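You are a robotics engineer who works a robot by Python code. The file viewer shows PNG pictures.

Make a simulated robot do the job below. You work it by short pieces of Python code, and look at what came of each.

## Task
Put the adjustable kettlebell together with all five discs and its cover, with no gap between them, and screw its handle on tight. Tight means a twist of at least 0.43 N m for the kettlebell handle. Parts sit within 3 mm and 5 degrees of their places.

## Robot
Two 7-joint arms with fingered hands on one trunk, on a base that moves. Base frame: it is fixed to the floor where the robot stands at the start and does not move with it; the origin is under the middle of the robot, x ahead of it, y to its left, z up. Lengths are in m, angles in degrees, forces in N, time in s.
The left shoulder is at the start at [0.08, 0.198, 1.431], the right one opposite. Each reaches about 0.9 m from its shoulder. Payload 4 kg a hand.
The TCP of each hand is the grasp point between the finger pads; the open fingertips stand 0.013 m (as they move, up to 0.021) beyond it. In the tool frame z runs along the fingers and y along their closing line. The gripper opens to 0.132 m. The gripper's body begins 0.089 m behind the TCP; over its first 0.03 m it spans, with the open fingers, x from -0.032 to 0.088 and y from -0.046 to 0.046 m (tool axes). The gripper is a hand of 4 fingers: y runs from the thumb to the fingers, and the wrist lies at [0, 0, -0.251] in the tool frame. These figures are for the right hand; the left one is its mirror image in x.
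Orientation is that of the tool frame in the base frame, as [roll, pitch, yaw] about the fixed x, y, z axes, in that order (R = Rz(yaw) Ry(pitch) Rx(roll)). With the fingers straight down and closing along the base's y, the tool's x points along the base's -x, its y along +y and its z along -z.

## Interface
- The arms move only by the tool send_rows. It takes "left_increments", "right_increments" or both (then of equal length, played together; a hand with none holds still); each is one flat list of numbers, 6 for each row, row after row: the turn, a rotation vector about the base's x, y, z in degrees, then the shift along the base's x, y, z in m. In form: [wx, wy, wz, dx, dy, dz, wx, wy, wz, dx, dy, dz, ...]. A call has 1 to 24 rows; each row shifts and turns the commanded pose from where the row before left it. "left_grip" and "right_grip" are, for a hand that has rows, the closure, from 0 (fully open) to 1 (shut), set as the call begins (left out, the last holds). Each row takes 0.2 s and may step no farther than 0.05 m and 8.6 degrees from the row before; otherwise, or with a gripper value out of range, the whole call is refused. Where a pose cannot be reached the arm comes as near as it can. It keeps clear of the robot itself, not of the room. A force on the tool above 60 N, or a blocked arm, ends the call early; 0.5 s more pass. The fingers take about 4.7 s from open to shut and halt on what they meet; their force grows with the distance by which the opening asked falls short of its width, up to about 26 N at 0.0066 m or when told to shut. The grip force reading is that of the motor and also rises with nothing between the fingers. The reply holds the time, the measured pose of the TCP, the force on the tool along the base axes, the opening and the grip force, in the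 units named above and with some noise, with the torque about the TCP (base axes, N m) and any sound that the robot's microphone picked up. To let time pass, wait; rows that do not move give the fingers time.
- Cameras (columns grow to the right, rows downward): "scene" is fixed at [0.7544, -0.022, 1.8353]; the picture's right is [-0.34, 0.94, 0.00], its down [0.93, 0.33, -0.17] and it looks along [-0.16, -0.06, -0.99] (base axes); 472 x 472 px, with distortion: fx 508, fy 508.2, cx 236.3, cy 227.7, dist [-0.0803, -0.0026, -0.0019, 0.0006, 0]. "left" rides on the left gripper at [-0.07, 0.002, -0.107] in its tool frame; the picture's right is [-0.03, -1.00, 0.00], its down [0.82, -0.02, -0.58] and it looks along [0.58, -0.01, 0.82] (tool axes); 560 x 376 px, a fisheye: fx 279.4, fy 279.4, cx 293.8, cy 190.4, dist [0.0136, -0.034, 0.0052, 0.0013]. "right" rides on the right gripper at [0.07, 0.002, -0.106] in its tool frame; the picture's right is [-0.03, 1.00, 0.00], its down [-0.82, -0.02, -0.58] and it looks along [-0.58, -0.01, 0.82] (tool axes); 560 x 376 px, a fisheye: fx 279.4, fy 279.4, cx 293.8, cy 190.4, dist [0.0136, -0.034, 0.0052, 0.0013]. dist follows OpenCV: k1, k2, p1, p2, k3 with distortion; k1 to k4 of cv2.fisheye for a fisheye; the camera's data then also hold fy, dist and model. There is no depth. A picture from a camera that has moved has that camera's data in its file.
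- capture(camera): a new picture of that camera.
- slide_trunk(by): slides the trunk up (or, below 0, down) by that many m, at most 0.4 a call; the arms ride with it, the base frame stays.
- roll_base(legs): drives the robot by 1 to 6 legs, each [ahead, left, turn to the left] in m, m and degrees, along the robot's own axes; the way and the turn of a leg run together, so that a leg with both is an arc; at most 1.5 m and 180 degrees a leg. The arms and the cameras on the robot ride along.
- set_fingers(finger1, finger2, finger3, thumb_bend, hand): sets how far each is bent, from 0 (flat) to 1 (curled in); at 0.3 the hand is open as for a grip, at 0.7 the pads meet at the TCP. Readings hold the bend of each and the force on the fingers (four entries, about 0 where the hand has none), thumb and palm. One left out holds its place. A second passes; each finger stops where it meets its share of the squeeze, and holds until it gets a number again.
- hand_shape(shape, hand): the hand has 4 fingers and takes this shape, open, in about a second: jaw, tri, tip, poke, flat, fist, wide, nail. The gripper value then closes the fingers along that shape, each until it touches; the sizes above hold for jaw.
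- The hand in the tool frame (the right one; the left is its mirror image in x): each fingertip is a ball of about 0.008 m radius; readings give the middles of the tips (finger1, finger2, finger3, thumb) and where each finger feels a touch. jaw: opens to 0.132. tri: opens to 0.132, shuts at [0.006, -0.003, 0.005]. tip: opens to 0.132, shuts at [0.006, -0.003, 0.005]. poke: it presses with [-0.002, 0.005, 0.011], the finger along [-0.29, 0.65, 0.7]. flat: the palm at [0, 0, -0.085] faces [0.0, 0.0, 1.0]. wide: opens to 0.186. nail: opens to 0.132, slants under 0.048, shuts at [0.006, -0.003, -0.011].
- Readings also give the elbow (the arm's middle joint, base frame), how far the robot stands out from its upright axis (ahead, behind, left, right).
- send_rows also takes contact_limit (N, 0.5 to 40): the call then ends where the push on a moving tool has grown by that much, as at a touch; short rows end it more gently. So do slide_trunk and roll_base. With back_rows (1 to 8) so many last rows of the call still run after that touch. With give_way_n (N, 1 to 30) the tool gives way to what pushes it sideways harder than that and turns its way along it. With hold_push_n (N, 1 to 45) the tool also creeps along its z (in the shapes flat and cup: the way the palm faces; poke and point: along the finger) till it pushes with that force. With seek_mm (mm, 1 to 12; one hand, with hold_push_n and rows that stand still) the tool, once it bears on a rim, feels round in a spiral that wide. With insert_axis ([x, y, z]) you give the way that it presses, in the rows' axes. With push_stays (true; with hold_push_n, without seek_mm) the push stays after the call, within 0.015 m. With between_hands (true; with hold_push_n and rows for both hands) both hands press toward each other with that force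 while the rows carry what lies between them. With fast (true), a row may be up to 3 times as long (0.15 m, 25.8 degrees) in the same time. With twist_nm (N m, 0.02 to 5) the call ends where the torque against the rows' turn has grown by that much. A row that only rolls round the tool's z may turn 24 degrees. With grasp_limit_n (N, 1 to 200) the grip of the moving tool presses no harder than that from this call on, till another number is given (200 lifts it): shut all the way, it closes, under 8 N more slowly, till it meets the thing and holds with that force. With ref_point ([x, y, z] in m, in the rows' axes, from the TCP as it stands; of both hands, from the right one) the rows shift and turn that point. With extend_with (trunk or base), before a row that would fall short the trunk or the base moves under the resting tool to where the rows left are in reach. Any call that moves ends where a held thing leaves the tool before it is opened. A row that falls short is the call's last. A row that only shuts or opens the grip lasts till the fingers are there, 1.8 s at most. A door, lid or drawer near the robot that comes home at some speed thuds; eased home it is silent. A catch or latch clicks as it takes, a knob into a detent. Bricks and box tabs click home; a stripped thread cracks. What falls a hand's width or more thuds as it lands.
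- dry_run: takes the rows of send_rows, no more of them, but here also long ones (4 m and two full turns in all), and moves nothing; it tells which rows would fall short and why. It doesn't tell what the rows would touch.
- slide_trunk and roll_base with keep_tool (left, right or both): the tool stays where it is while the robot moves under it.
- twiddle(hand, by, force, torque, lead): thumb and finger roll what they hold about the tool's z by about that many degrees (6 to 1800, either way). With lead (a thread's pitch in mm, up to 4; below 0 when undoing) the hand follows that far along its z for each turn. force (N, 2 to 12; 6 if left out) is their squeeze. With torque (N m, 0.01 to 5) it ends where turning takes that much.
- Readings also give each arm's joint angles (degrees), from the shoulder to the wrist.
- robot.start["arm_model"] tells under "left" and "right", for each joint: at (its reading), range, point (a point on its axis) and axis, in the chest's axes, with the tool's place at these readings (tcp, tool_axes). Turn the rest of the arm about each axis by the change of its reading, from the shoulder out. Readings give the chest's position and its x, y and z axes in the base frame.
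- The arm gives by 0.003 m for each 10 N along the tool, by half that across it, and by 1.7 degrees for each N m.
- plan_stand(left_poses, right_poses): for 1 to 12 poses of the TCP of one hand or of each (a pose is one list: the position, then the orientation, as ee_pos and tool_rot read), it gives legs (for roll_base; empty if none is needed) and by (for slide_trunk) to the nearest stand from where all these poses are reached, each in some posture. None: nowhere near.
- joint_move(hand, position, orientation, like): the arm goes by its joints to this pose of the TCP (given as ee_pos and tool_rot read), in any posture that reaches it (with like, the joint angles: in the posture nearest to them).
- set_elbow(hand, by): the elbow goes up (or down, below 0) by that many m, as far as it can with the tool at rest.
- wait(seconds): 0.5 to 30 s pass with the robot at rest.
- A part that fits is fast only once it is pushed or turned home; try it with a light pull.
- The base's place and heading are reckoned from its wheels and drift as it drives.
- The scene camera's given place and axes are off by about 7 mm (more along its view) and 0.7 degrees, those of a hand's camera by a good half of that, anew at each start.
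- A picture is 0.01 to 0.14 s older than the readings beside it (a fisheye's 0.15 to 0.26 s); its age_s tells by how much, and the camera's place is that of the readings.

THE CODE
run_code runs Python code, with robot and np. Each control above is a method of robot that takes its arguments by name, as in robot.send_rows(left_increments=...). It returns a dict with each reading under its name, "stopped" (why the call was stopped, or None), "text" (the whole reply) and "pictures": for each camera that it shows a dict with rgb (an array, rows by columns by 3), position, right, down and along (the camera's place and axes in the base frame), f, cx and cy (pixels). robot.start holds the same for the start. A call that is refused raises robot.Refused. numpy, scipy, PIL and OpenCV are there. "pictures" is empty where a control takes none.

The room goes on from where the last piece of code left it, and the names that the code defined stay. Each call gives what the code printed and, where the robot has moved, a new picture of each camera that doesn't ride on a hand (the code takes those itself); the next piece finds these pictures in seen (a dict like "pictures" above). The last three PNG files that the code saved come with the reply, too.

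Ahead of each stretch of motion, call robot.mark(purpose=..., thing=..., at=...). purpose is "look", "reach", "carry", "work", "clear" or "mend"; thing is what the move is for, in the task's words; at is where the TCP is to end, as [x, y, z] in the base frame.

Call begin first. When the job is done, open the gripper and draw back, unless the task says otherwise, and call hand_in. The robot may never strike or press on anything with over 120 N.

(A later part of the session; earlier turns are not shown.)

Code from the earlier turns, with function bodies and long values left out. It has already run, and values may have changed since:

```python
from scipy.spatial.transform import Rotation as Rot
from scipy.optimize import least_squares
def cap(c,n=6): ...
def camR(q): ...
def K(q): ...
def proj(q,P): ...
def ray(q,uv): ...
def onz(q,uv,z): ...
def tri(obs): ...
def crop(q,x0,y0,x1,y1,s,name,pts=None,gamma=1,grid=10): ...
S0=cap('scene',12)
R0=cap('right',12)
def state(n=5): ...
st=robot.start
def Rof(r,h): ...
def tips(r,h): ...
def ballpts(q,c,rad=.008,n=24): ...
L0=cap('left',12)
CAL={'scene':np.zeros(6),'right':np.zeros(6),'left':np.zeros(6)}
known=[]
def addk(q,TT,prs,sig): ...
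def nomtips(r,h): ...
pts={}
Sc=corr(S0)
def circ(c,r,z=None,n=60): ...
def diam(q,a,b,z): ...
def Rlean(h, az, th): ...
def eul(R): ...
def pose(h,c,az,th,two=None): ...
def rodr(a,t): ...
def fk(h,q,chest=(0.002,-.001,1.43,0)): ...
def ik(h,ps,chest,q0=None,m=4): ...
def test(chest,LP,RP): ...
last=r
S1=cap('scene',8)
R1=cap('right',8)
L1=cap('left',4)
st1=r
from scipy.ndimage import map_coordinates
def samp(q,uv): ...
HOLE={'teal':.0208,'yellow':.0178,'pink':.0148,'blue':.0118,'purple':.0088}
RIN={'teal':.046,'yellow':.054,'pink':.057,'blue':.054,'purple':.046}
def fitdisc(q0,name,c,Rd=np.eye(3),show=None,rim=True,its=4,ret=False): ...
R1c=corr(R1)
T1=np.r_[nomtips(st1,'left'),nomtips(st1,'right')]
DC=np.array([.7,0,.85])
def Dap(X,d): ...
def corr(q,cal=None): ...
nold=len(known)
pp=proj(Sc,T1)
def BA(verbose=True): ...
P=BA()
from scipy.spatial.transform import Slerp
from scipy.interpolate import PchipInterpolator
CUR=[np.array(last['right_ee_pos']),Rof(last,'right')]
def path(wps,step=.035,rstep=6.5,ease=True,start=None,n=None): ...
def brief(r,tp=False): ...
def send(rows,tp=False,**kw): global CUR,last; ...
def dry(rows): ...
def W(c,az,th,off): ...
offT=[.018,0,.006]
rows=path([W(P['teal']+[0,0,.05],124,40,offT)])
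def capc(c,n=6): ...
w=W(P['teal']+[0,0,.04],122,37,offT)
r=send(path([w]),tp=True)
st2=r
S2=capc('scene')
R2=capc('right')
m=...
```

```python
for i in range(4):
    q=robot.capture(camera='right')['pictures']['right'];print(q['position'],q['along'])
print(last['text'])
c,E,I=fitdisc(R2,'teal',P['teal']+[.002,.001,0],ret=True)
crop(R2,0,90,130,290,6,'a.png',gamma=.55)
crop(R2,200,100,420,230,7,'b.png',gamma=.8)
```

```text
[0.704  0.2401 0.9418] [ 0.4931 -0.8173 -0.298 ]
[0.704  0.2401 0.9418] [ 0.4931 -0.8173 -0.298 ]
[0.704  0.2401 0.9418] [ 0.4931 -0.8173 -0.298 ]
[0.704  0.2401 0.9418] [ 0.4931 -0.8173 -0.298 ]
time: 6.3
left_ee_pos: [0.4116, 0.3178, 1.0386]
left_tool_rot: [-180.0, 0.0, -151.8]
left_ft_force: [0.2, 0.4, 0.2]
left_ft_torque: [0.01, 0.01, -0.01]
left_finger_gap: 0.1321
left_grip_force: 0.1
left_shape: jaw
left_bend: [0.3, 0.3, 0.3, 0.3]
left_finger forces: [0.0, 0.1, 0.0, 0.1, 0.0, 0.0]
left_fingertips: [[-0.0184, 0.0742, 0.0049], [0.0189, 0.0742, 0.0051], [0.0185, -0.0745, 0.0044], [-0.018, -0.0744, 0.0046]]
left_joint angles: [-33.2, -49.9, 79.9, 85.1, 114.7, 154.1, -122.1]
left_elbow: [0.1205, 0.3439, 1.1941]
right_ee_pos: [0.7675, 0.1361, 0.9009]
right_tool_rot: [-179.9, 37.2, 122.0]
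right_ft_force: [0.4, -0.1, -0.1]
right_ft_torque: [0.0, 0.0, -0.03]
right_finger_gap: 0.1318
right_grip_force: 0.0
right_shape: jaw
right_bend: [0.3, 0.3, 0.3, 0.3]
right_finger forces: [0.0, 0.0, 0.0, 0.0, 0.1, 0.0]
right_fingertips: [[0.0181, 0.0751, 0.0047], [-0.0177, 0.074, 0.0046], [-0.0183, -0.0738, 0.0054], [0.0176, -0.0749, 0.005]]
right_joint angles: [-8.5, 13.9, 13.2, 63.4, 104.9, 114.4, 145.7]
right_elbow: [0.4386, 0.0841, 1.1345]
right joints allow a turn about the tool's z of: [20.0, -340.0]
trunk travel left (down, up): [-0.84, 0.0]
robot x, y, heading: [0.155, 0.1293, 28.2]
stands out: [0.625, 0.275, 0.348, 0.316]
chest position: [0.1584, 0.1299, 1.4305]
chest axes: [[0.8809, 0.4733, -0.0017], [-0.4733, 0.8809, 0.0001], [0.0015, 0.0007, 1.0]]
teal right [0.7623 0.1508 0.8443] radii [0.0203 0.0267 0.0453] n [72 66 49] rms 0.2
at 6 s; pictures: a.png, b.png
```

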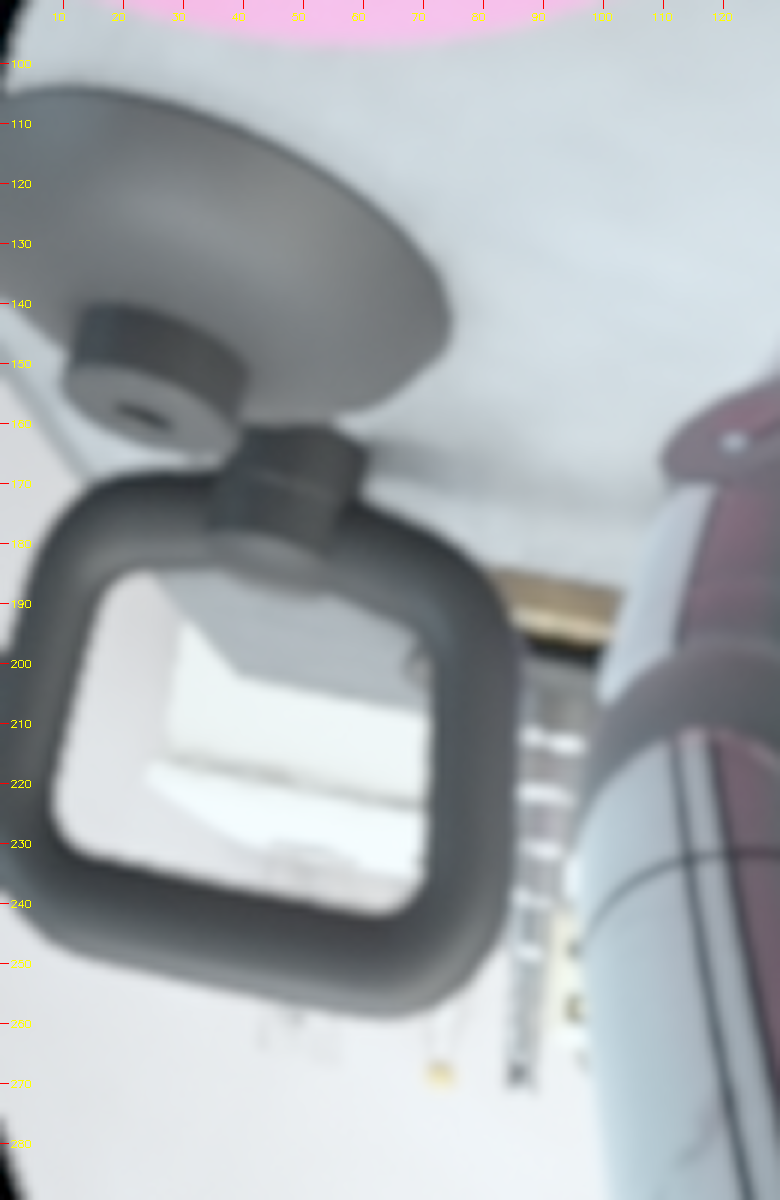

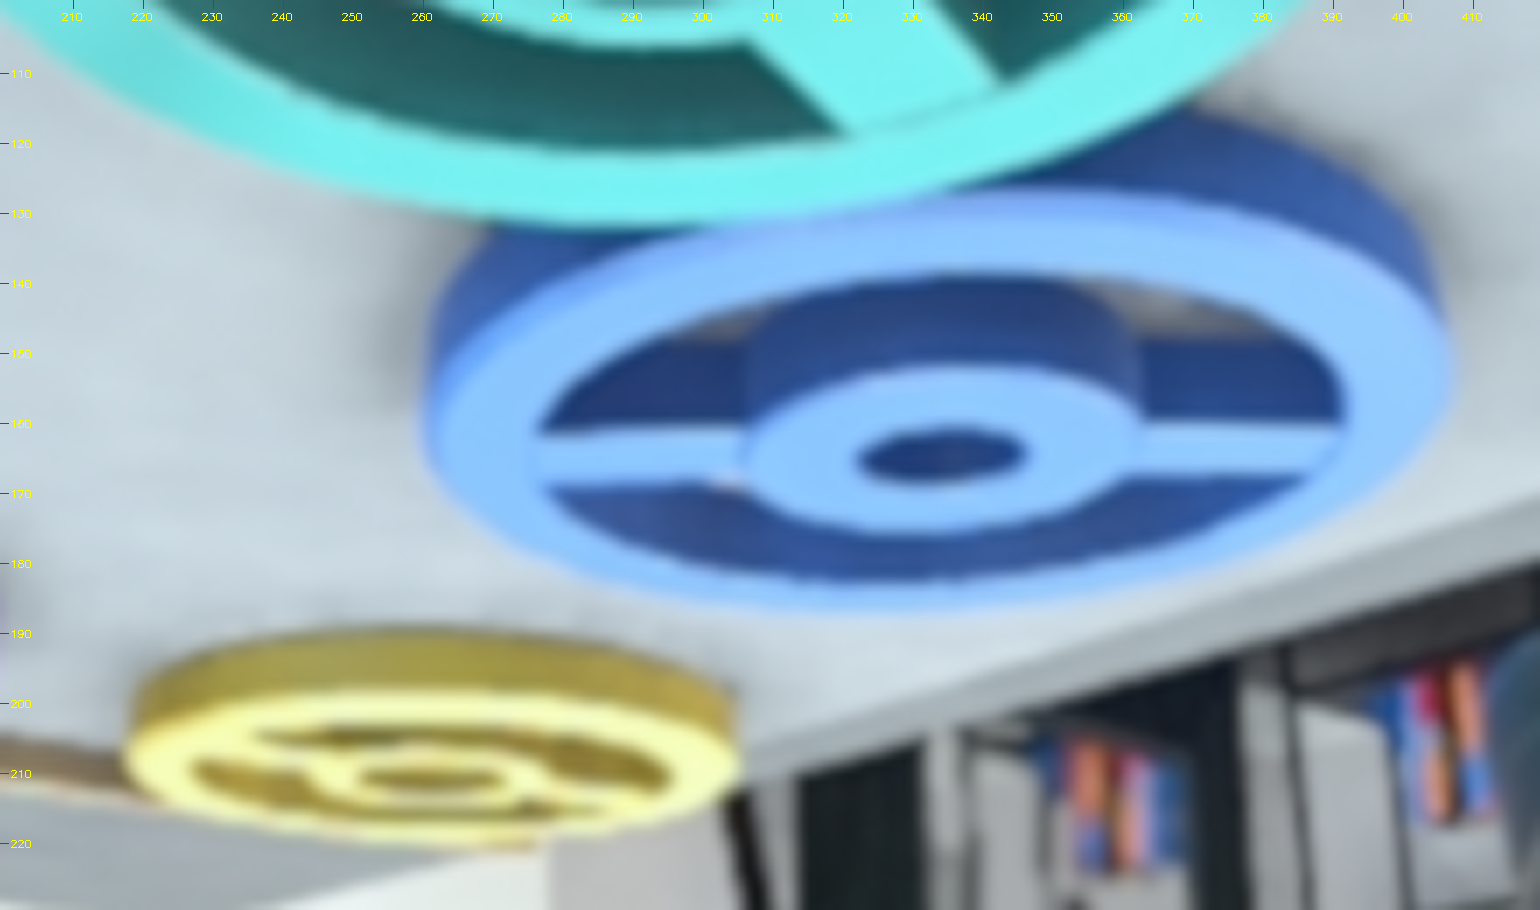

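```python
def mount(h):
    s=1 if h=='right' else -1
    al=np.array([-.5768*s,-.0152,.8167]);al/=np.linalg.norm(al);ri=np.array([-.0263,.9997*s,0]);ri-=al*(ri@al);ri/=np.linalg.norm(ri)
    return np.array([.0698*s,.0018,-.1065]),np.c_[ri,np.cross(al,ri),al]
def tool(q):
    p,M=mount(q['cam']);R=camR(q)@M.T;return [q['position']-R@p,R]
for q,r in [(R0,st),(L0,st),(R1,st1),(L1,st1),(R2,st2)]:
    p,R=tool(q);print(p,eul(R),np.array(r[q['cam']+'_ee_pos'])-p)
def ntips(q):
    p,R=tool(q);t=np.sign(np.array(st[q['cam']+'_fingertips']))*[.018,.0743,.0049];return p+t@R.T
allT=np.vstack([ntips(q) for q in [R0,L0,R1,L1]])
known=[(q,allT[np.argmin(np.linalg.norm(allT-X,axis=1))],uv,s) for q,X,uv,s in known]
pts['teal'].append((R2,proj(corr(R2),c)[0],.4))
pts['blue'].append((R2,np.array([334,165.0]),.4));pts['yellow'].append((R2,np.array([261,210.6]),.4))
pts['cover'].append((R2,np.array([23.7,158.2]),.6));pts['post top'].append((R2,np.array([86,270.7]),.7));pts['handle'].append((R2,np.array([44.5,183]),1))
P=BA()
fitdisc(R2,'teal',P['teal'])
print(tool(R2)[0]-CUR[0])
R2c=corr(R2)
print(onz(R2c,[(292,81),(290,22)],P['teal'][2]-.016)-P['teal'])
def zat(q,uv,xy):
    d=ray(q,uv)[0];t=((np.array(xy[:2])-q['position'][:2])@d[:2])/(d[:2]@d[:2]);return q['position']+t*d
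print('handle top',zat(R2c,(37,254.7),P['handle']),'bar under',zat(R2c,(39,237.3),P['handle']))
```

```text
[ 0.3772 -0.264   1.0398] [-179.995     0.0422 -179.9323] [-0.002   0.0019  0.    ]
[0.3138 0.0433 1.0396] [179.989   -0.0274 179.9939] [0.0013 0.0023 0.0006]
[0.6138 0.0775 1.039 ] [-179.9919   -0.2237 -151.7014] [-0.0012  0.0008 -0.0003]
[0.4128 0.3193 1.0383] [-179.9598   -0.306  -151.833 ] [0.0013 0.0005 0.0003]
[0.7662 0.1373 0.8996] [-179.8564   37.4255  122.1417] [ 0.0013 -0.0012  0.0013]
scene [-0.0019  0.0051  0.0028] [-0.5634  0.757  -0.0842]
right [-0.0002 -0.0017 -0.0057] [-0.1164  0.5546  0.1571]
left [0.0004 0.0032 0.0017] [0.02   0.0048 0.1605]
D [ 0.0024  0.0136 -0.0004] [0.0609 0.0342 1.1707]
post top [ 0.5959 -0.308   0.9591] [0.0011 0.0011 0.0012] [[0.9, 0.5], [-1.2, -0.9], [0.0, 0.8]]
base [ 0.5959 -0.308   0.8389] [0.0011 0.0011 0.0023] [[0.0, 0.3], [-0.4, 0.1]]
purple [ 0.7134 -0.1195  0.8448] [0.0004 0.0007 0.0006] [[-0.1, 0.1], [0.2, 0.2], [0.1, -0.3]]
yellow [ 0.8784 -0.1402  0.8442] [0.0005 0.001  0.0007] [[0.0, -0.1], [0.1, -0.2], [0.2, 0.6]]
rail near [ 0.4733 -0.1756  0.8398] [0.001  0.0009 0.0013] [[0.2, -0.2], [-0.1, 0.3]]
rail far [ 0.9485 -0.2261  0.8399] [0.0014 0.0016 0.0014] [[-0.3, 0.1], [0.6, -0.4], [0.2, -0.4]]
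table corner [ 0.407  -0.4794  0.8196] [0.0021 0.0034 0.0051] [[-0.0, -0.0], [0.0, 0.0]]
pink [0.6141 0.1496 0.8449] [0.0004 0.0004 0.0008] [[0.0, 0.1], [-0.3, -0.1], [0.0, -0.1]]
railL near [0.5212 0.2533 0.8399] [0.001  0.0013 0.0014] [[0.2, 0.0], [-0.8, -0.3], [-0.0, 0.0]]
teal [0.7617 0.1487 0.8449] [0.0004 0.0004 0.0006] [[-0.0, -0.0], [-0.0, -0.1], [0.1, -0.0]]
blue [0.8573 0.0633 0.8448] [0.0005 0.0006 0.0006] [[0.0, -0.1], [-0.1, -0.0], [0.2, -0.0]]
cover [ 0.5629 -0.0195  0.8571] [0.0005 0.0006 0.0008] [[0.0, 0.2], [-0.1, -0.4], [-0.1, 0.0]]
handle [ 0.5628 -0.1069  0.8553] [0.0009 0.001  0.0011] [[0.2, -0.6], [0.2, 0.2], [1.2, -0.3]]
railL far [0.996  0.2015 0.8397] [0.0016 0.0013 0.0014] [[-0.3, -0.2], [0.5, 0.8]]
cost 26.03702478296555 [[-0.2, -0.2], [-0.2, -0.1], [-0.5, 0.2], [0.2, -0.1], [0.2, 0.9], [-0.0, -0.5], [-0.3, 1.6], [-1.0, -0.8], [-1.3, 1.0], [0.1, -1.0], [-0.0, 0.8], [-0.3, -1.1], [0.0, 1.1], [0.3, -0.7], [0.7, -0.3], [0.4, -0.6], [-0.4, 0.5], [-0.3, -0.1]]
teal right [0.7617 0.1486 0.8449] radii [0.0204 0.0268 0.0455] n [72 67 49] rms 0.21
[-0.0007 -0.002  -0.0002]
[[ 0.011  -0.0196 -0.016 ]
 [-0.0142  0.0205 -0.016 ]]
handle top [ 0.564  -0.1074  0.9435] bar under [ 0.5649 -0.1077  0.9224]
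at 6 s; pictures: none, as the robot has not moved
```

```python
def sync(n=4):
    global CUR,HC
    HC=capc('right',n);t=tool(HC);print('  true',t[0],eul(t[1]).round(2),'true-cmd',t[0]-CUR[0],np.degrees(Rot.from_matrix(t[1]@CUR[1].T).as_rotvec()).round(2));CUR=t;return HC
def send(rows,tp=False,**kw):
    global last,CUR
    r=robot.send_rows(right_increments=[float(v) for v in np.ravel(rows)],**kw);last=r
    p,R=CUR
    for w in np.reshape(rows,(-1,6)): p=p+w[3:];R=Rot.from_rotvec(np.radians(w[:3])).as_matrix()@R
    CUR=[p,R];brief(r,tp);sync()
    return r
sync()
offT=np.array([.018,0,.0065])
w=W([*P['teal'][:2],.8388],122,37,offT)
robot.mark(purpose='reach',thing='teal disc',at=w[0].tolist())
r=send(path([[w[0]+[0,0,.02],w[1]],w],step=.012),contact_limit=5,tp=True)
R3=HC;S3=capc('scene')
c,E,I=fitdisc(R3,'teal',P['teal'],ret=True)
print((c-CUR[0])@CUR[1], CUR[0]+CUR[1]@offT)
crop(R3,0,0,560,376,3,'b.png',grid=20,gamma=.8,pts=E)
crop(S3,240,240,440,420,5,'a.png',pts=np.vstack([ballpts(corr(S3),c) for c in ntips(R3)]),gamma=.8)
```

```text
true [0.7662 0.1373 0.8996] [-179.86   37.43  122.14] true-cmd [-0.0007 -0.002  -0.0002] [-0.42 -0.13  0.05]
t 9.0 stopped None pos [0.7675, 0.139, 0.8567] rot [180.0, 36.9, 122.0] F [-0.2, -0.1, 0.5] T [-0.02, 0.01, -0.02] gap 0.1318 grip 0.1 ff [0.0, 0.0, 0.1, 0.0, 0.0, 0.1] q [-8.6, 18.7, 6.9, 56.5, 110.3, 104.7, 155.6] chest z 1.4305
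[[0.0181, 0.0751, 0.0047], [-0.0177, 0.074, 0.0046], [-0.0183, -0.0738, 0.0054], [0.0176, -0.0749, 0.005]] [0.3, 0.3, 0.3, 0.3]
  | right joints allow a turn about the tool's z of: [10.0, -340.0]
  true [0.7675 0.1393 0.8559] [-179.98   36.83  122.09] true-cmd [ 0.0003 -0.0005  0.0011] [0.13 0.1  0.07]
teal right [0.7628 0.1456 0.8449] radii [0.0203 0.0275 0.0457] n [72 67 34] rms 0.4
[ 0.0129 -0.0006  0.004 ] [0.7619 0.1482 0.8399]
at 9 s; pictures: scene, b.png, a.png
```

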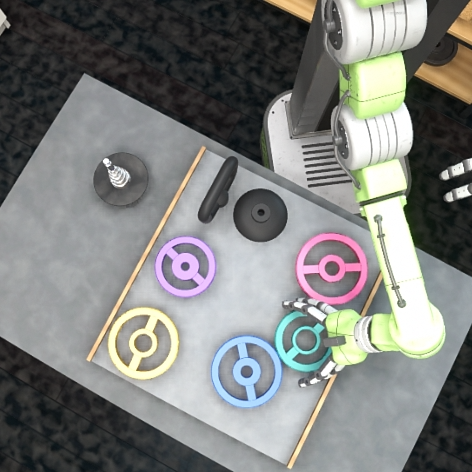

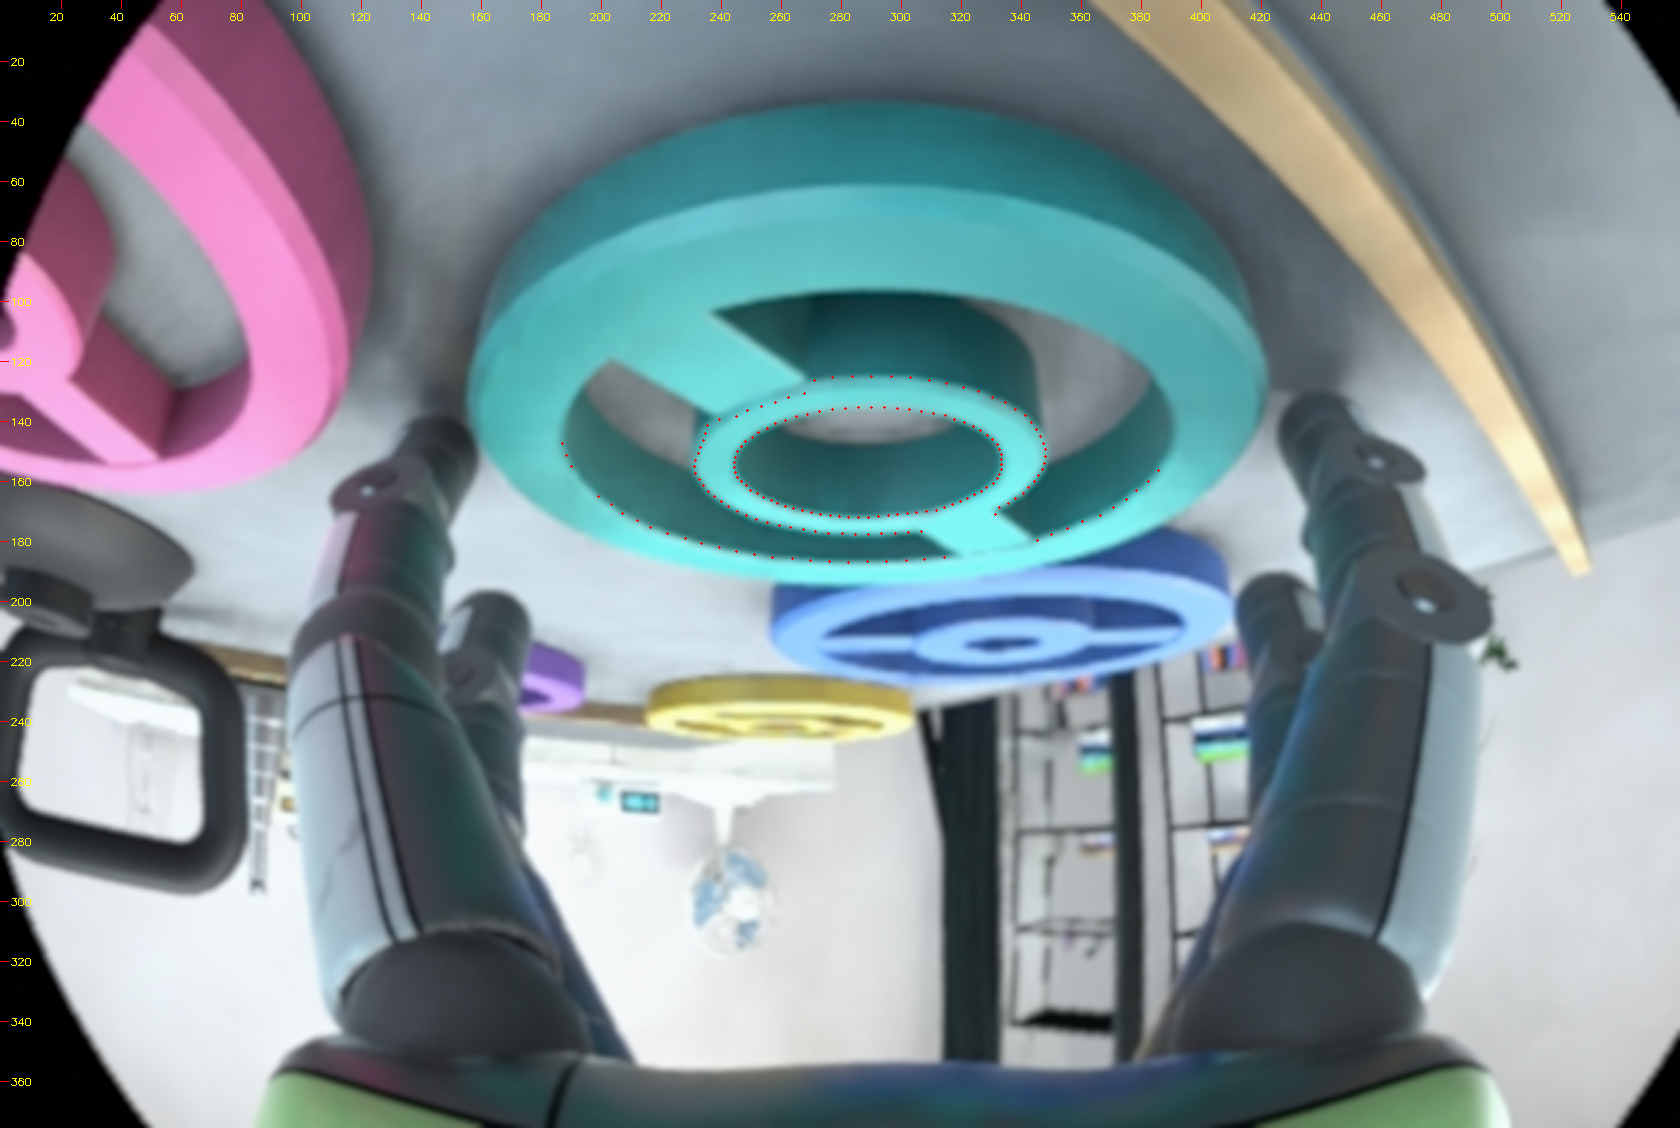

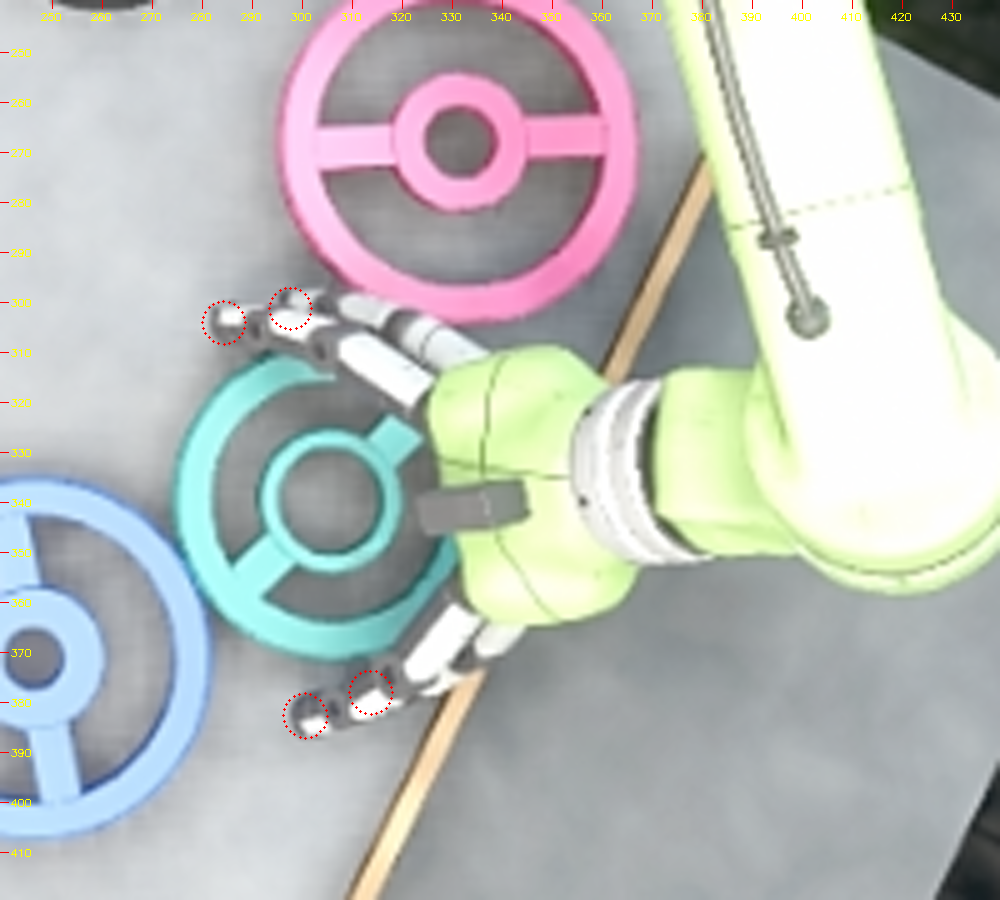

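```python
def fit3d(q0,name,c,Rd=np.eye(3),free=True,rim=True):
    q=corr(q0)
    for k in range(2):
        c,E,I=fitdisc(q0,name,c,Rd,ret=True,rim=rim)
        rad=np.array([HOLE[name]-.0001,.0267,RIN[name]])[I];sg=np.array([-1,1,-1])[I];d=ray(q,E)
        def f(x):
            R=Rot.from_rotvec([x[3],x[4],0]).as_matrix()@Rd;cc=c+x[:3];n=R[:,2]
            X=(q['position']+d*(((cc-q['position'])@n)/(d@n))[:,None]-cc)@R;a=np.arctan2(X[:,1],X[:,0])
            pt=lambda a,r:proj(q,cc+(np.c_[np.cos(a),np.sin(a),0*a]*r[:,None])@R.T)
            p0=pt(a,rad);tg=pt(a+.01,rad)-p0;nn=np.c_[tg[:,1],-tg[:,0]];nn/=np.linalg.norm(nn,axis=1)[:,None]
            nn*=np.sign(((pt(a,rad+.001)-p0)*nn).sum(1))[:,None]
            return np.r_[((E-p0)*nn).sum(1)-sg*x[5],x[3:5]*(1 if free else 1e4)]
        s=least_squares(f,np.zeros(6),loss='soft_l1',f_scale=.3,x_scale=[.001]*3+[.01]*2+[.3])
        c=c+s.x[:3];Rd=Rot.from_rotvec([s.x[3],s.x[4],0]).as_matrix()@Rd
    t=tool(q0);print('  3d',c,'normal',Rd[:,2],'bias',s.x[5].round(2),'res',np.median(abs(s.fun)).round(2),'in tool',(c-t[0])@t[1],Rd[:,2]@t[1])
    return c,Rd,E
fit3d(R3,'teal',P['teal']);fit3d(R3,'teal',P['teal'],free=False)
robot.mark(purpose='reach',thing='teal disc',at=CUR[0].tolist())
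r=send(np.zeros((2,6)),right_grip=.17,tp=True)
c,Rd,E=fit3d(HC,'teal',P['teal'])
crop(HC,0,0,560,376,2,'b.png',grid=20,gamma=.8,pts=E)
```

```text
teal right [0.7628 0.1456 0.8449] radii [0.0203 0.0275 0.0457] n [72 67 34] rms 0.4
teal right [0.7621 0.1468 0.8456] radii [0.0201 0.0273 0.0453] n [72 67 34] rms 0.39
  3d [0.7621 0.1467 0.8456] normal [ 0.001  -0.0023  1.    ] bias 0.69 res 0.24 in tool [ 0.0135 -0.0007  0.0028] [-0.6014 -0.0007 -0.7989]
teal right [0.7628 0.1456 0.8449] radii [0.0203 0.0275 0.0457] n [72 67 34] rms 0.4
teal right [0.7622 0.1467 0.8455] radii [0.0201 0.0273 0.0452] n [72 67 34] rms 0.39
  3d [0.7622 0.1465 0.8455] normal [ 0. -0.  1.] bias 0.71 res 0.25 in tool [ 0.0134 -0.0007  0.003 ] [-0.5995 -0.0003 -0.8004]
t 11.5 stopped None pos [0.7675, 0.139, 0.8564] rot [-179.8, 36.9, 122.1] F [0.1, -0.2, 0.2] T [-0.05, -0.07, -0.01] gap 0.1042 grip 0.8 ff [3.4, 0.1, 0.0, 0.0, 3.7, 0.1] q [-8.6, 18.7, 6.9, 56.6, 110.2, 104.8, 155.6] chest z 1.4302
[[0.0174, 0.0649, 0.0037], [-0.0181, 0.0567, 0.0057], [-0.018, -0.0568, 0.0061], [0.0189, -0.0657, 0.0043]] [0.36, 0.4, 0.4, 0.38]
  | left_mean force: [0.08, 0.18, 0.12]
  | right_mean force: [0.36, -0.31, 0.22]
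  | right_touch: [[0.0191, 0.0588, 0.0039], -, -, [0.0177, -0.059, 0.0029]]
  | right joints allow a turn about the tool's z of: [10.0, -340.0]
  true [0.7676 0.1392 0.8557] [-179.9    36.91  122.15] true-cmd [ 0.     -0.0001 -0.0002] [-0.1   0.01  0.02]
teal right [0.7634 0.1467 0.8449] radii [0.0204 0.0276 0.0455] n [72 65 30] rms 0.36
teal right [0.7625 0.1482 0.8457] radii [0.0201 0.0273 0.0451] n [72 65 30] rms 0.32
  3d [0.7625 0.148  0.8457] normal [-0.0003 -0.0027  1.    ] bias 0.7 res 0.23 in tool [0.014  0.0004 0.0019] [-0.6022 -0.003  -0.7983]
at 11 s; pictures: scene, b.png
```

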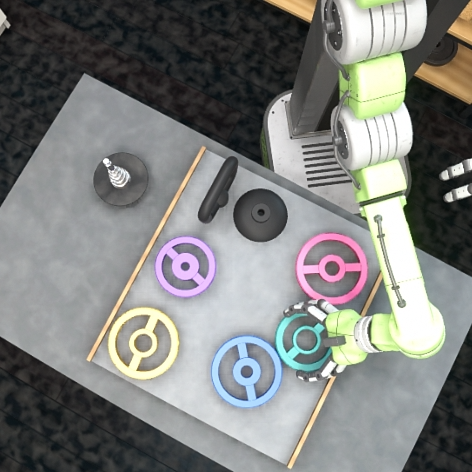

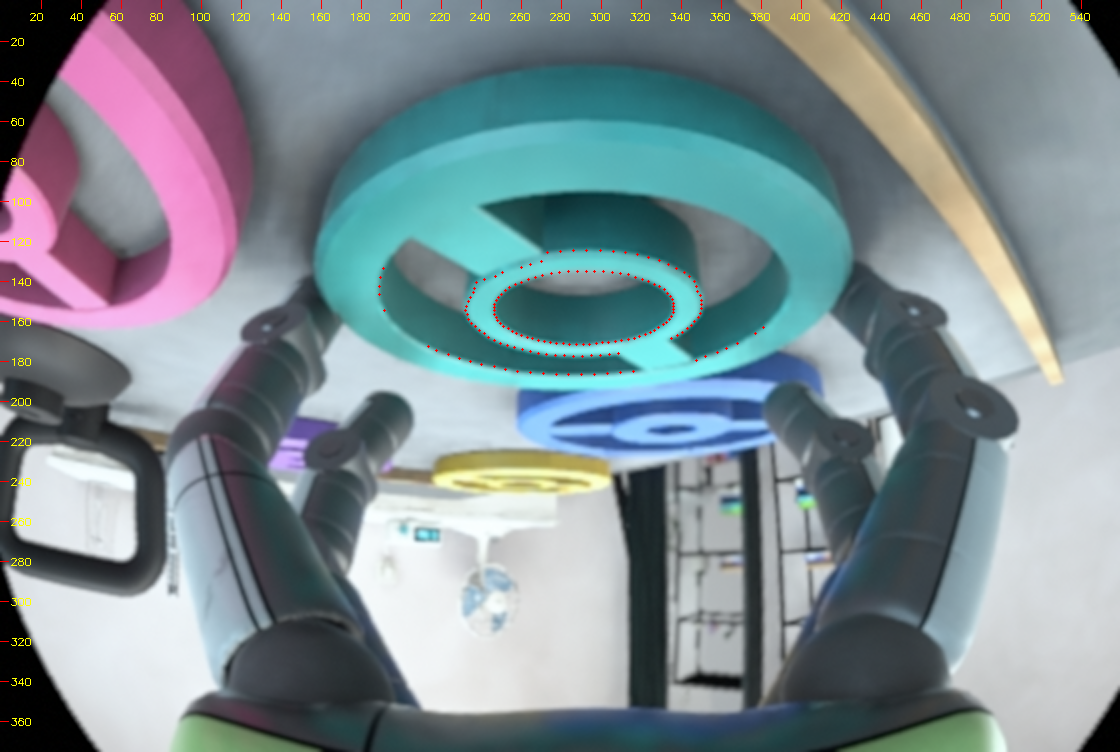

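```python
r=send(np.zeros((1,6)),right_grip=.4,tp=True)
c,Rd,E=fit3d(HC,'teal',c)
crop(HC,0,0,560,376,2,'b.png',grid=20,gamma=.8,pts=E)
```

```text
t 12.4 stopped None pos [0.7675, 0.1389, 0.8564] rot [-179.7, 36.9, 122.2] F [-1.4, 0.4, -0.1] T [-0.05, -0.04, 0.0] gap 0.0706 grip 9.0 ff [28.1, 0.0, 0.0, 0.1, 28.8, 0.1] q [-8.6, 18.8, 6.9, 56.4, 110.1, 104.8, 155.6] chest z 1.4302
[[0.0174, 0.0649, 0.0037], [-0.0182, 0.0112, -0.0009], [-0.0178, -0.0118, -0.0003], [0.0181, -0.0623, 0.0037]] [0.36, 0.7, 0.7, 0.42]
  | left_mean force: [0.13, -0.26, -0.24]
  | right_mean force: [-0.26, -0.48, -0.01]
  | right_touch: [[0.0191, 0.0616, 0.0034], -, -, [0.0189, -0.0569, 0.0031]]
  | right joints allow a turn about the tool's z of: [10.0, -340.0]
  true [0.7676 0.1392 0.8556] [-179.8    36.92  122.19] true-cmd [ 0.     -0.0001 -0.0001] [-0.06  0.06 -0.02]
teal right [0.7613 0.1496 0.8457] radii [0.0197 0.0268 0.0449] n [64 50 64] rms 0.33
teal right [0.7618 0.1487 0.8453] radii [0.02   0.0271 0.0454] n [64 50 64] rms 0.29
  3d [0.7619 0.1485 0.8453] normal [ 0.002  -0.0061  1.    ] bias 0.77 res 0.24 in tool [0.0149 0.0001 0.0017] [-0.6057 -0.0043 -0.7957]
at 12 s; pictures: scene, b.png
```

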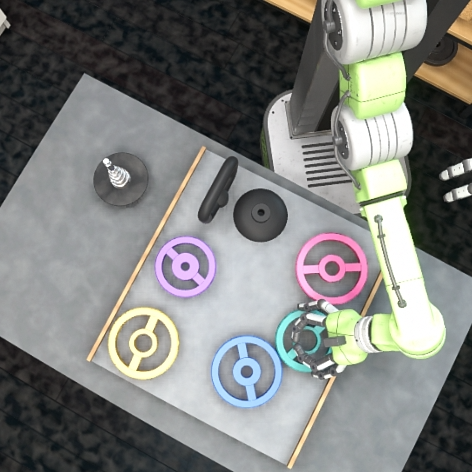

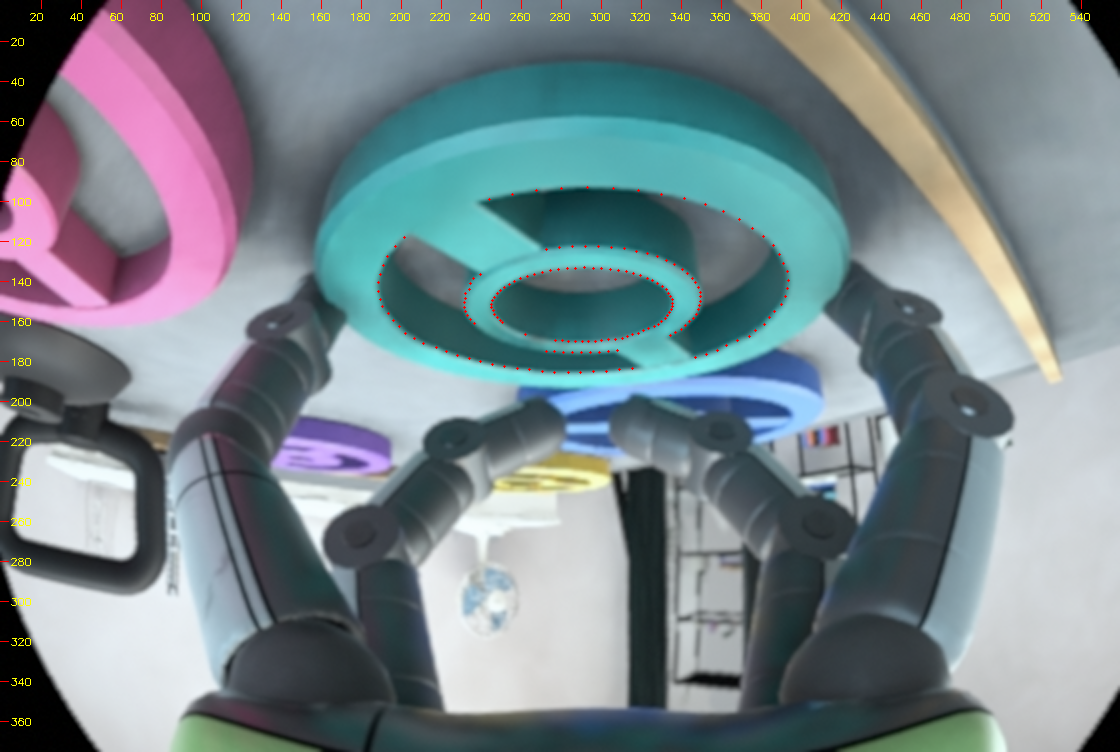

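```python
robot.mark(purpose='carry',thing='teal disc',at=[.602,-.317,.866])
t0=CUR;ct=(c-CUR[0])@CUR[1]
r=send(path([[CUR[0]+[-.002,0,.06],CUR[1]]],step=.016),tp=True)
c,Rd,E=fit3d(HC,'teal',CUR[0]+CUR[1]@ct)
crop(HC,0,0,560,376,2,'b.png',grid=20,gamma=.8,pts=E)
ct=(c-CUR[0])@CUR[1]
wps=[W([.745,.07,1.0],122,37,ct),W([.68,-.15,1.02],120,37,ct),W([.605,-.295,1.01],118,37,ct),W([*P['post top'][:2],.987],118,37,ct)]
rows=path(wps);dry(np.r_[rows,[[0,0,0,0,0,-.135]]])
```

```text
t 14.6 stopped None pos [0.7643, 0.1404, 0.9161] rot [-179.9, 36.9, 122.1] F [-0.7, 0.4, -5.9] T [-0.04, -0.05, 0.04] gap 0.0712 grip 9.0 ff [25.5, 0.0, 0.0, 0.0, 25.4, 0.1] q [-8.9, 12.6, 15.4, 65.6, 103.1, 118.2, 142.0] chest z 1.4303
[[0.0183, 0.065, 0.0031], [-0.0171, 0.0144, 0.0002], [-0.0174, -0.0151, 0.0], [0.0194, -0.0621, 0.0043]] [0.36, 0.68, 0.68, 0.42]
  | right_touch: [[0.019, 0.0596, 0.0024], -, -, [0.0191, -0.0568, 0.002]]
  | right joints allow a turn about the tool's z of: [30.0, -330.0]
  true [0.7659 0.1397 0.9153] [-179.74   36.96  122.17] true-cmd [ 0.0003  0.0005 -0.0003] [-0.05  0.02 -0.05]
teal right [0.7617 0.1492 0.9049] radii [0.0198 0.0263 0.0451] n [51 36 28] rms 0.74
teal right [0.7613 0.1504 0.9048] radii [0.0195 0.0265 0.0454] n [56 52 27] rms 0.53
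  3d [0.7616 0.1498 0.9048] normal [ 0.0409 -0.0721  0.9966] bias 0.63 res 0.36 in tool [0.015  0.0018 0.0018] [-0.6653 -0.0071 -0.7465]
19 every row is in reach
right fingertips at the last pose, as now bent (base frame): [[0.651, -0.277, 0.85], [0.619, -0.324, 0.874], [0.593, -0.338, 0.874], [0.538, -0.336, 0.848]]
at 15 s; pictures: scene, b.png
```

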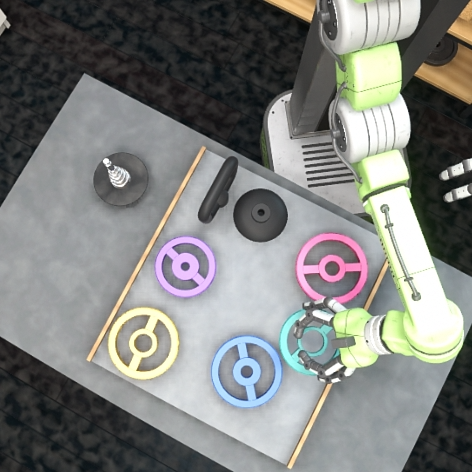

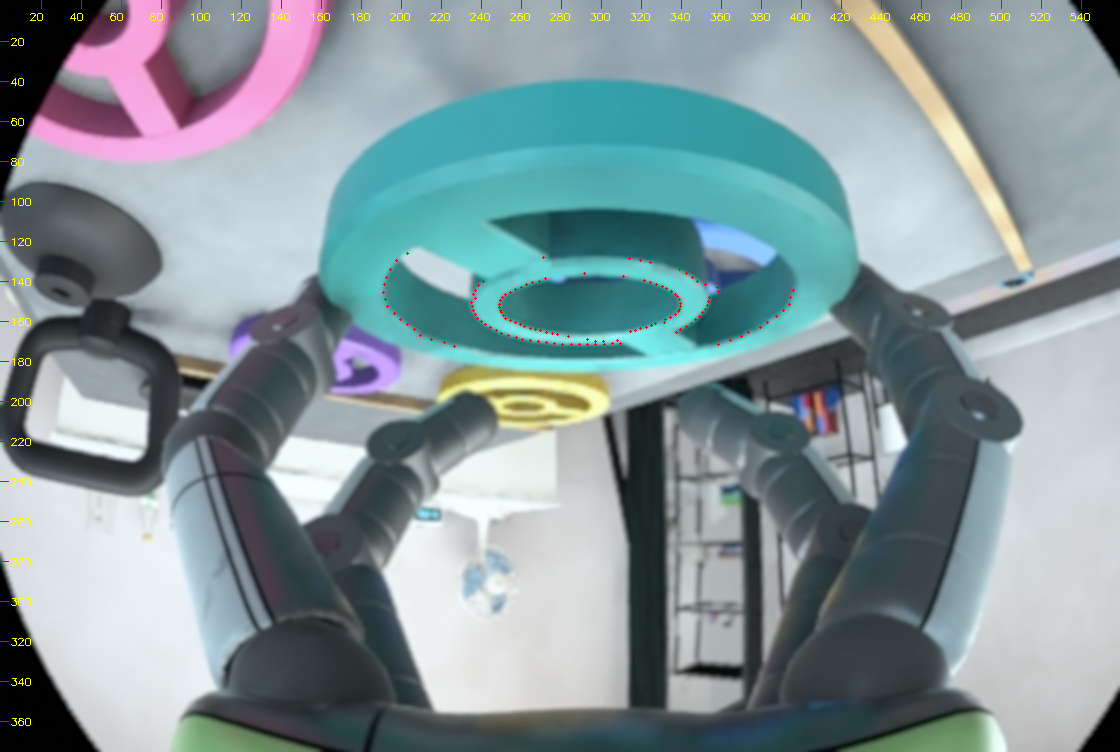

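```python
def fit3d(q0,name,c,Rd=np.eye(3),free=True,rim=True,ws=(7,5,4,3,3),circs=None,hold=None):
    q=corr(q0);c=np.array(c,float)
    circs=circs or [(HOLE[name]-.0001,-1),(.0267,1)]+([(RIN[name],-1)] if rim else [])
    g=np.sqrt(q['rgbf'].mean(2))*16
    a=np.tile(np.linspace(0,2*np.pi,90,endpoint=False),len(circs));rad=np.repeat([k[0] for k in circs],90);sg=np.repeat([k[1] for k in circs],90)
    def model(cc,R):
        pt=lambda a,r:proj(q,cc+(np.c_[np.cos(a),np.sin(a),0*a]*r[:,None])@R.T)
        p0=pt(a,rad);tg=pt(a+.01,rad)-p0;nn=np.c_[tg[:,1],-tg[:,0]];nn/=np.linalg.norm(nn,axis=1)[:,None]
        nn*=(sg*np.sign(((pt(a,rad+.001)-p0)*nn).sum(1)))[:,None];return p0,nn
    b=0
    for w in ws:
        p0,nn=model(c,Rd);s=np.arange(-w,w+.01,.25);uv=p0[:,None]+s[None,:,None]*nn[:,None]
        v=map_coordinates(g,[uv[...,1],uv[...,0]],order=3,mode='nearest');d=-np.gradient(v,.25,axis=1);k=d.argmax(1);mx=d.max(1)
        ok=(k>1)&(k<len(s)-2)&(mx>2.5)&(p0[:,1]>3)&(p0[:,0]>3)
        ww=np.clip(d-.7*mx[:,None],0,None)*(abs(np.arange(len(s))[None]-k[:,None])<8)+1e-12;E=p0+nn*((ww*s).sum(1)/ww.sum(1))[:,None]
        def f(x):
            p,_=model(c+x[:3],Rot.from_rotvec([x[3],x[4],0]).as_matrix()@Rd)
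            return np.r_[(((E-p)*nn).sum(1)-x[5])[ok],x[3:5]*(1 if free else 1e5),(x[2]*1e6 if hold else 0)]
        so=least_squares(f,np.zeros(6),loss='soft_l1',f_scale=.3,x_scale=[.001]*3+[.01]*2+[.3])
        c=c+so.x[:3];Rd=Rot.from_rotvec([so.x[3],so.x[4],0]).as_matrix()@Rd
    t=tool(q0) if q0['cam']!='scene' else CUR;nt=Rd[:,2]@t[1]
    print('  3d',name,c,'normal',Rd[:,2],'bias',so.x[5].round(2),'n',ok.sum(),'res',np.median(abs(so.fun)).round(2),'in tool',(c-t[0])@t[1],'lean',np.degrees([np.arctan2(-nt[0],-nt[2]),np.arcsin(nt[1])]).round(2))
    return c,Rd,E[ok]
fit3d(R3,'teal',P['teal'])
c,Rd,E=fit3d(HC,'teal',c,Rd)
import time;time.sleep(1)
sync();c,Rd,E=fit3d(HC,'teal',c,Rd)
crop(HC,130,20,460,240,4,'b.png',grid=20,gamma=.8,pts=E)
```

```text
3d teal [0.7618 0.1473 0.8459] normal [ 0.0016 -0.0043  1.    ] bias 0.96 n 258 res 0.2 in tool [ 0.0138 -0.0007  0.0021] lean [37.09 -0.07]
  3d teal [0.7615 0.1499 0.9049] normal [ 0.0478 -0.0801  0.9956] bias 0.91 n 246 res 0.26 in tool [0.015  0.0017 0.0017] lean [42.31 -0.32]
  true [0.7659 0.1397 0.9153] [-179.74   36.96  122.17] true-cmd [0. 0. 0.] [0. 0. 0.]
  3d teal [0.7615 0.1499 0.9049] normal [ 0.0474 -0.0802  0.9956] bias 0.91 n 246 res 0.27 in tool [0.015  0.0017 0.0016] lean [42.3  -0.34]
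at 15 s; pictures: b.png
```

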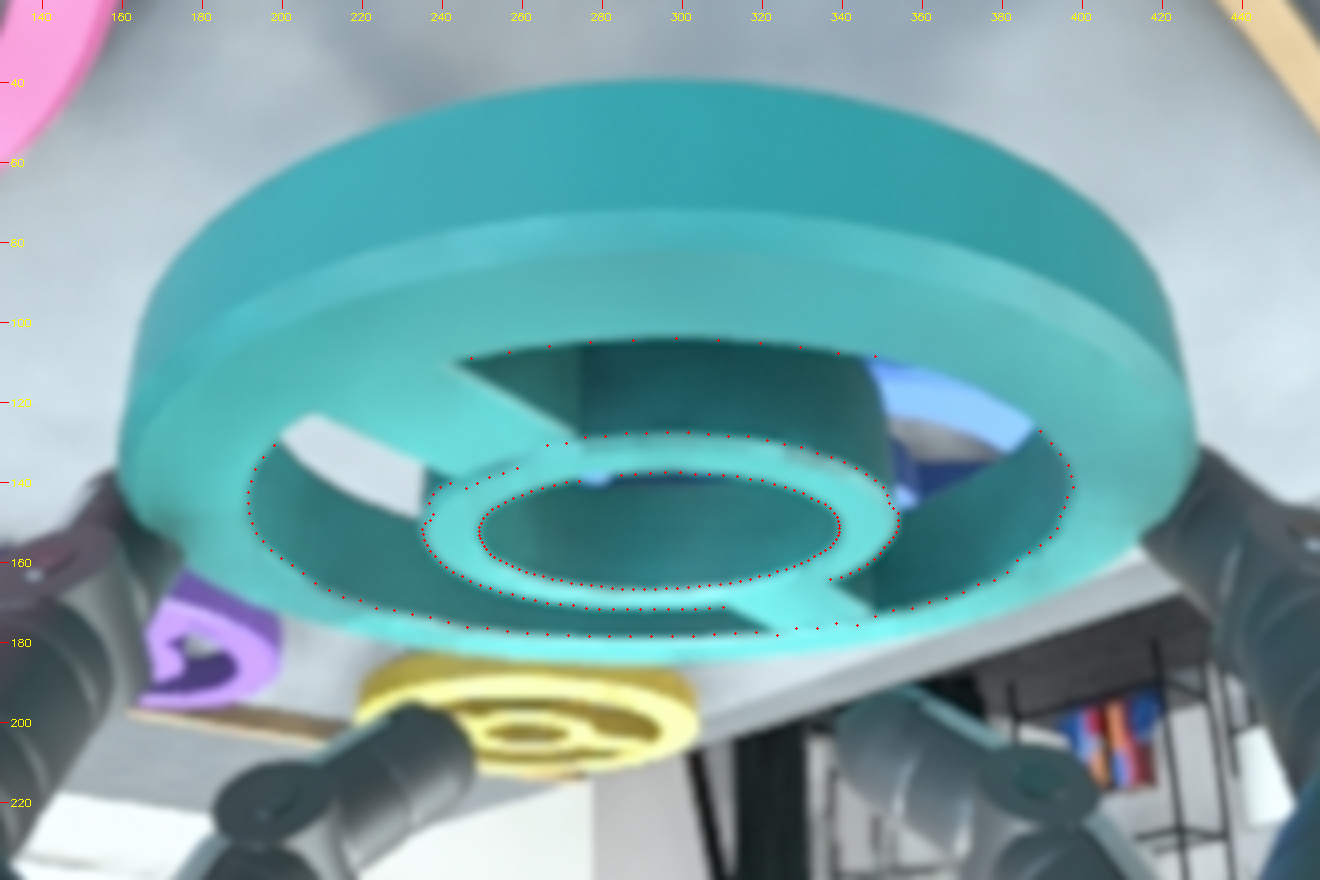

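```python
ct=(c-CUR[0])@CUR[1];PX=P['post top'][:2].copy()
wps=[W([.75,.07,.985],123,39,ct),W([.69,-.14,1.01],126,41,ct),W([.607,-.293,1.003],130,42.3,ct),W([*PX,.988],130,42.3,ct)]
rows=path(wps,step=.03);print(len(rows))
r=send(rows,tp=True);R4=HC;S4=capc('scene')
c,Rd,E=fit3d(HC,'teal',CUR[0]+CUR[1]@ct)
def postm(PX,zb=.839): return np.vstack([circ([*PX,zb],.055)]+[circ([*PX,zb+.016*(i+1)],r,n=24) for i,r in enumerate([.02,.017,.014,.011,.008])]+[circ([*PX,.959],.006,n=16)])
crop(HC,130,0,460,240,4,'b.png',grid=20,gamma=.8,pts=np.r_[E,proj(corr(HC),postm(PX))])
crop(S4,55,105,175,225,8,'a.png',gamma=.8)
```

```text
21
t 20.1 stopped None pos [0.6012, -0.3167, 0.9997] rot [179.6, 41.8, 129.8] F [-0.1, 0.1, -7.1] T [-0.07, -0.04, -0.02] gap 0.0828 grip 20.4 ff [14.6, 0.1, 0.0, 0.0, 14.7, 0.0] q [75.2, -27.8, 25.4, 113.3, 154.9, 81.6, 69.7] chest z 1.43
[[0.0183, 0.065, 0.0031], [-0.0182, 0.0389, 0.0057], [-0.0174, -0.039, 0.0057], [0.0183, -0.0631, 0.0046]] [0.36, 0.51, 0.51, 0.41]
  | right_touch: [[0.0201, 0.0609, 0.0032], -, -, [0.0188, -0.0581, 0.0045]]
  | right joints allow a turn about the tool's z of: [100.0, -240.0]
  true [ 0.6018 -0.3165  1.0002] [179.52  41.9  129.91] true-cmd [0.0007 0.0003 0.0009] [ 0.53 -0.02  0.23]
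  3d teal [ 0.5971 -0.3091  0.9893] normal [ 0.0414 -0.0302  0.9987] bias 0.6 n 150 res 0.74 in tool [0.0138 0.0012 0.0024] lean [44.76  1.05]
at 20 s; pictures: scene, b.png, a.png
```

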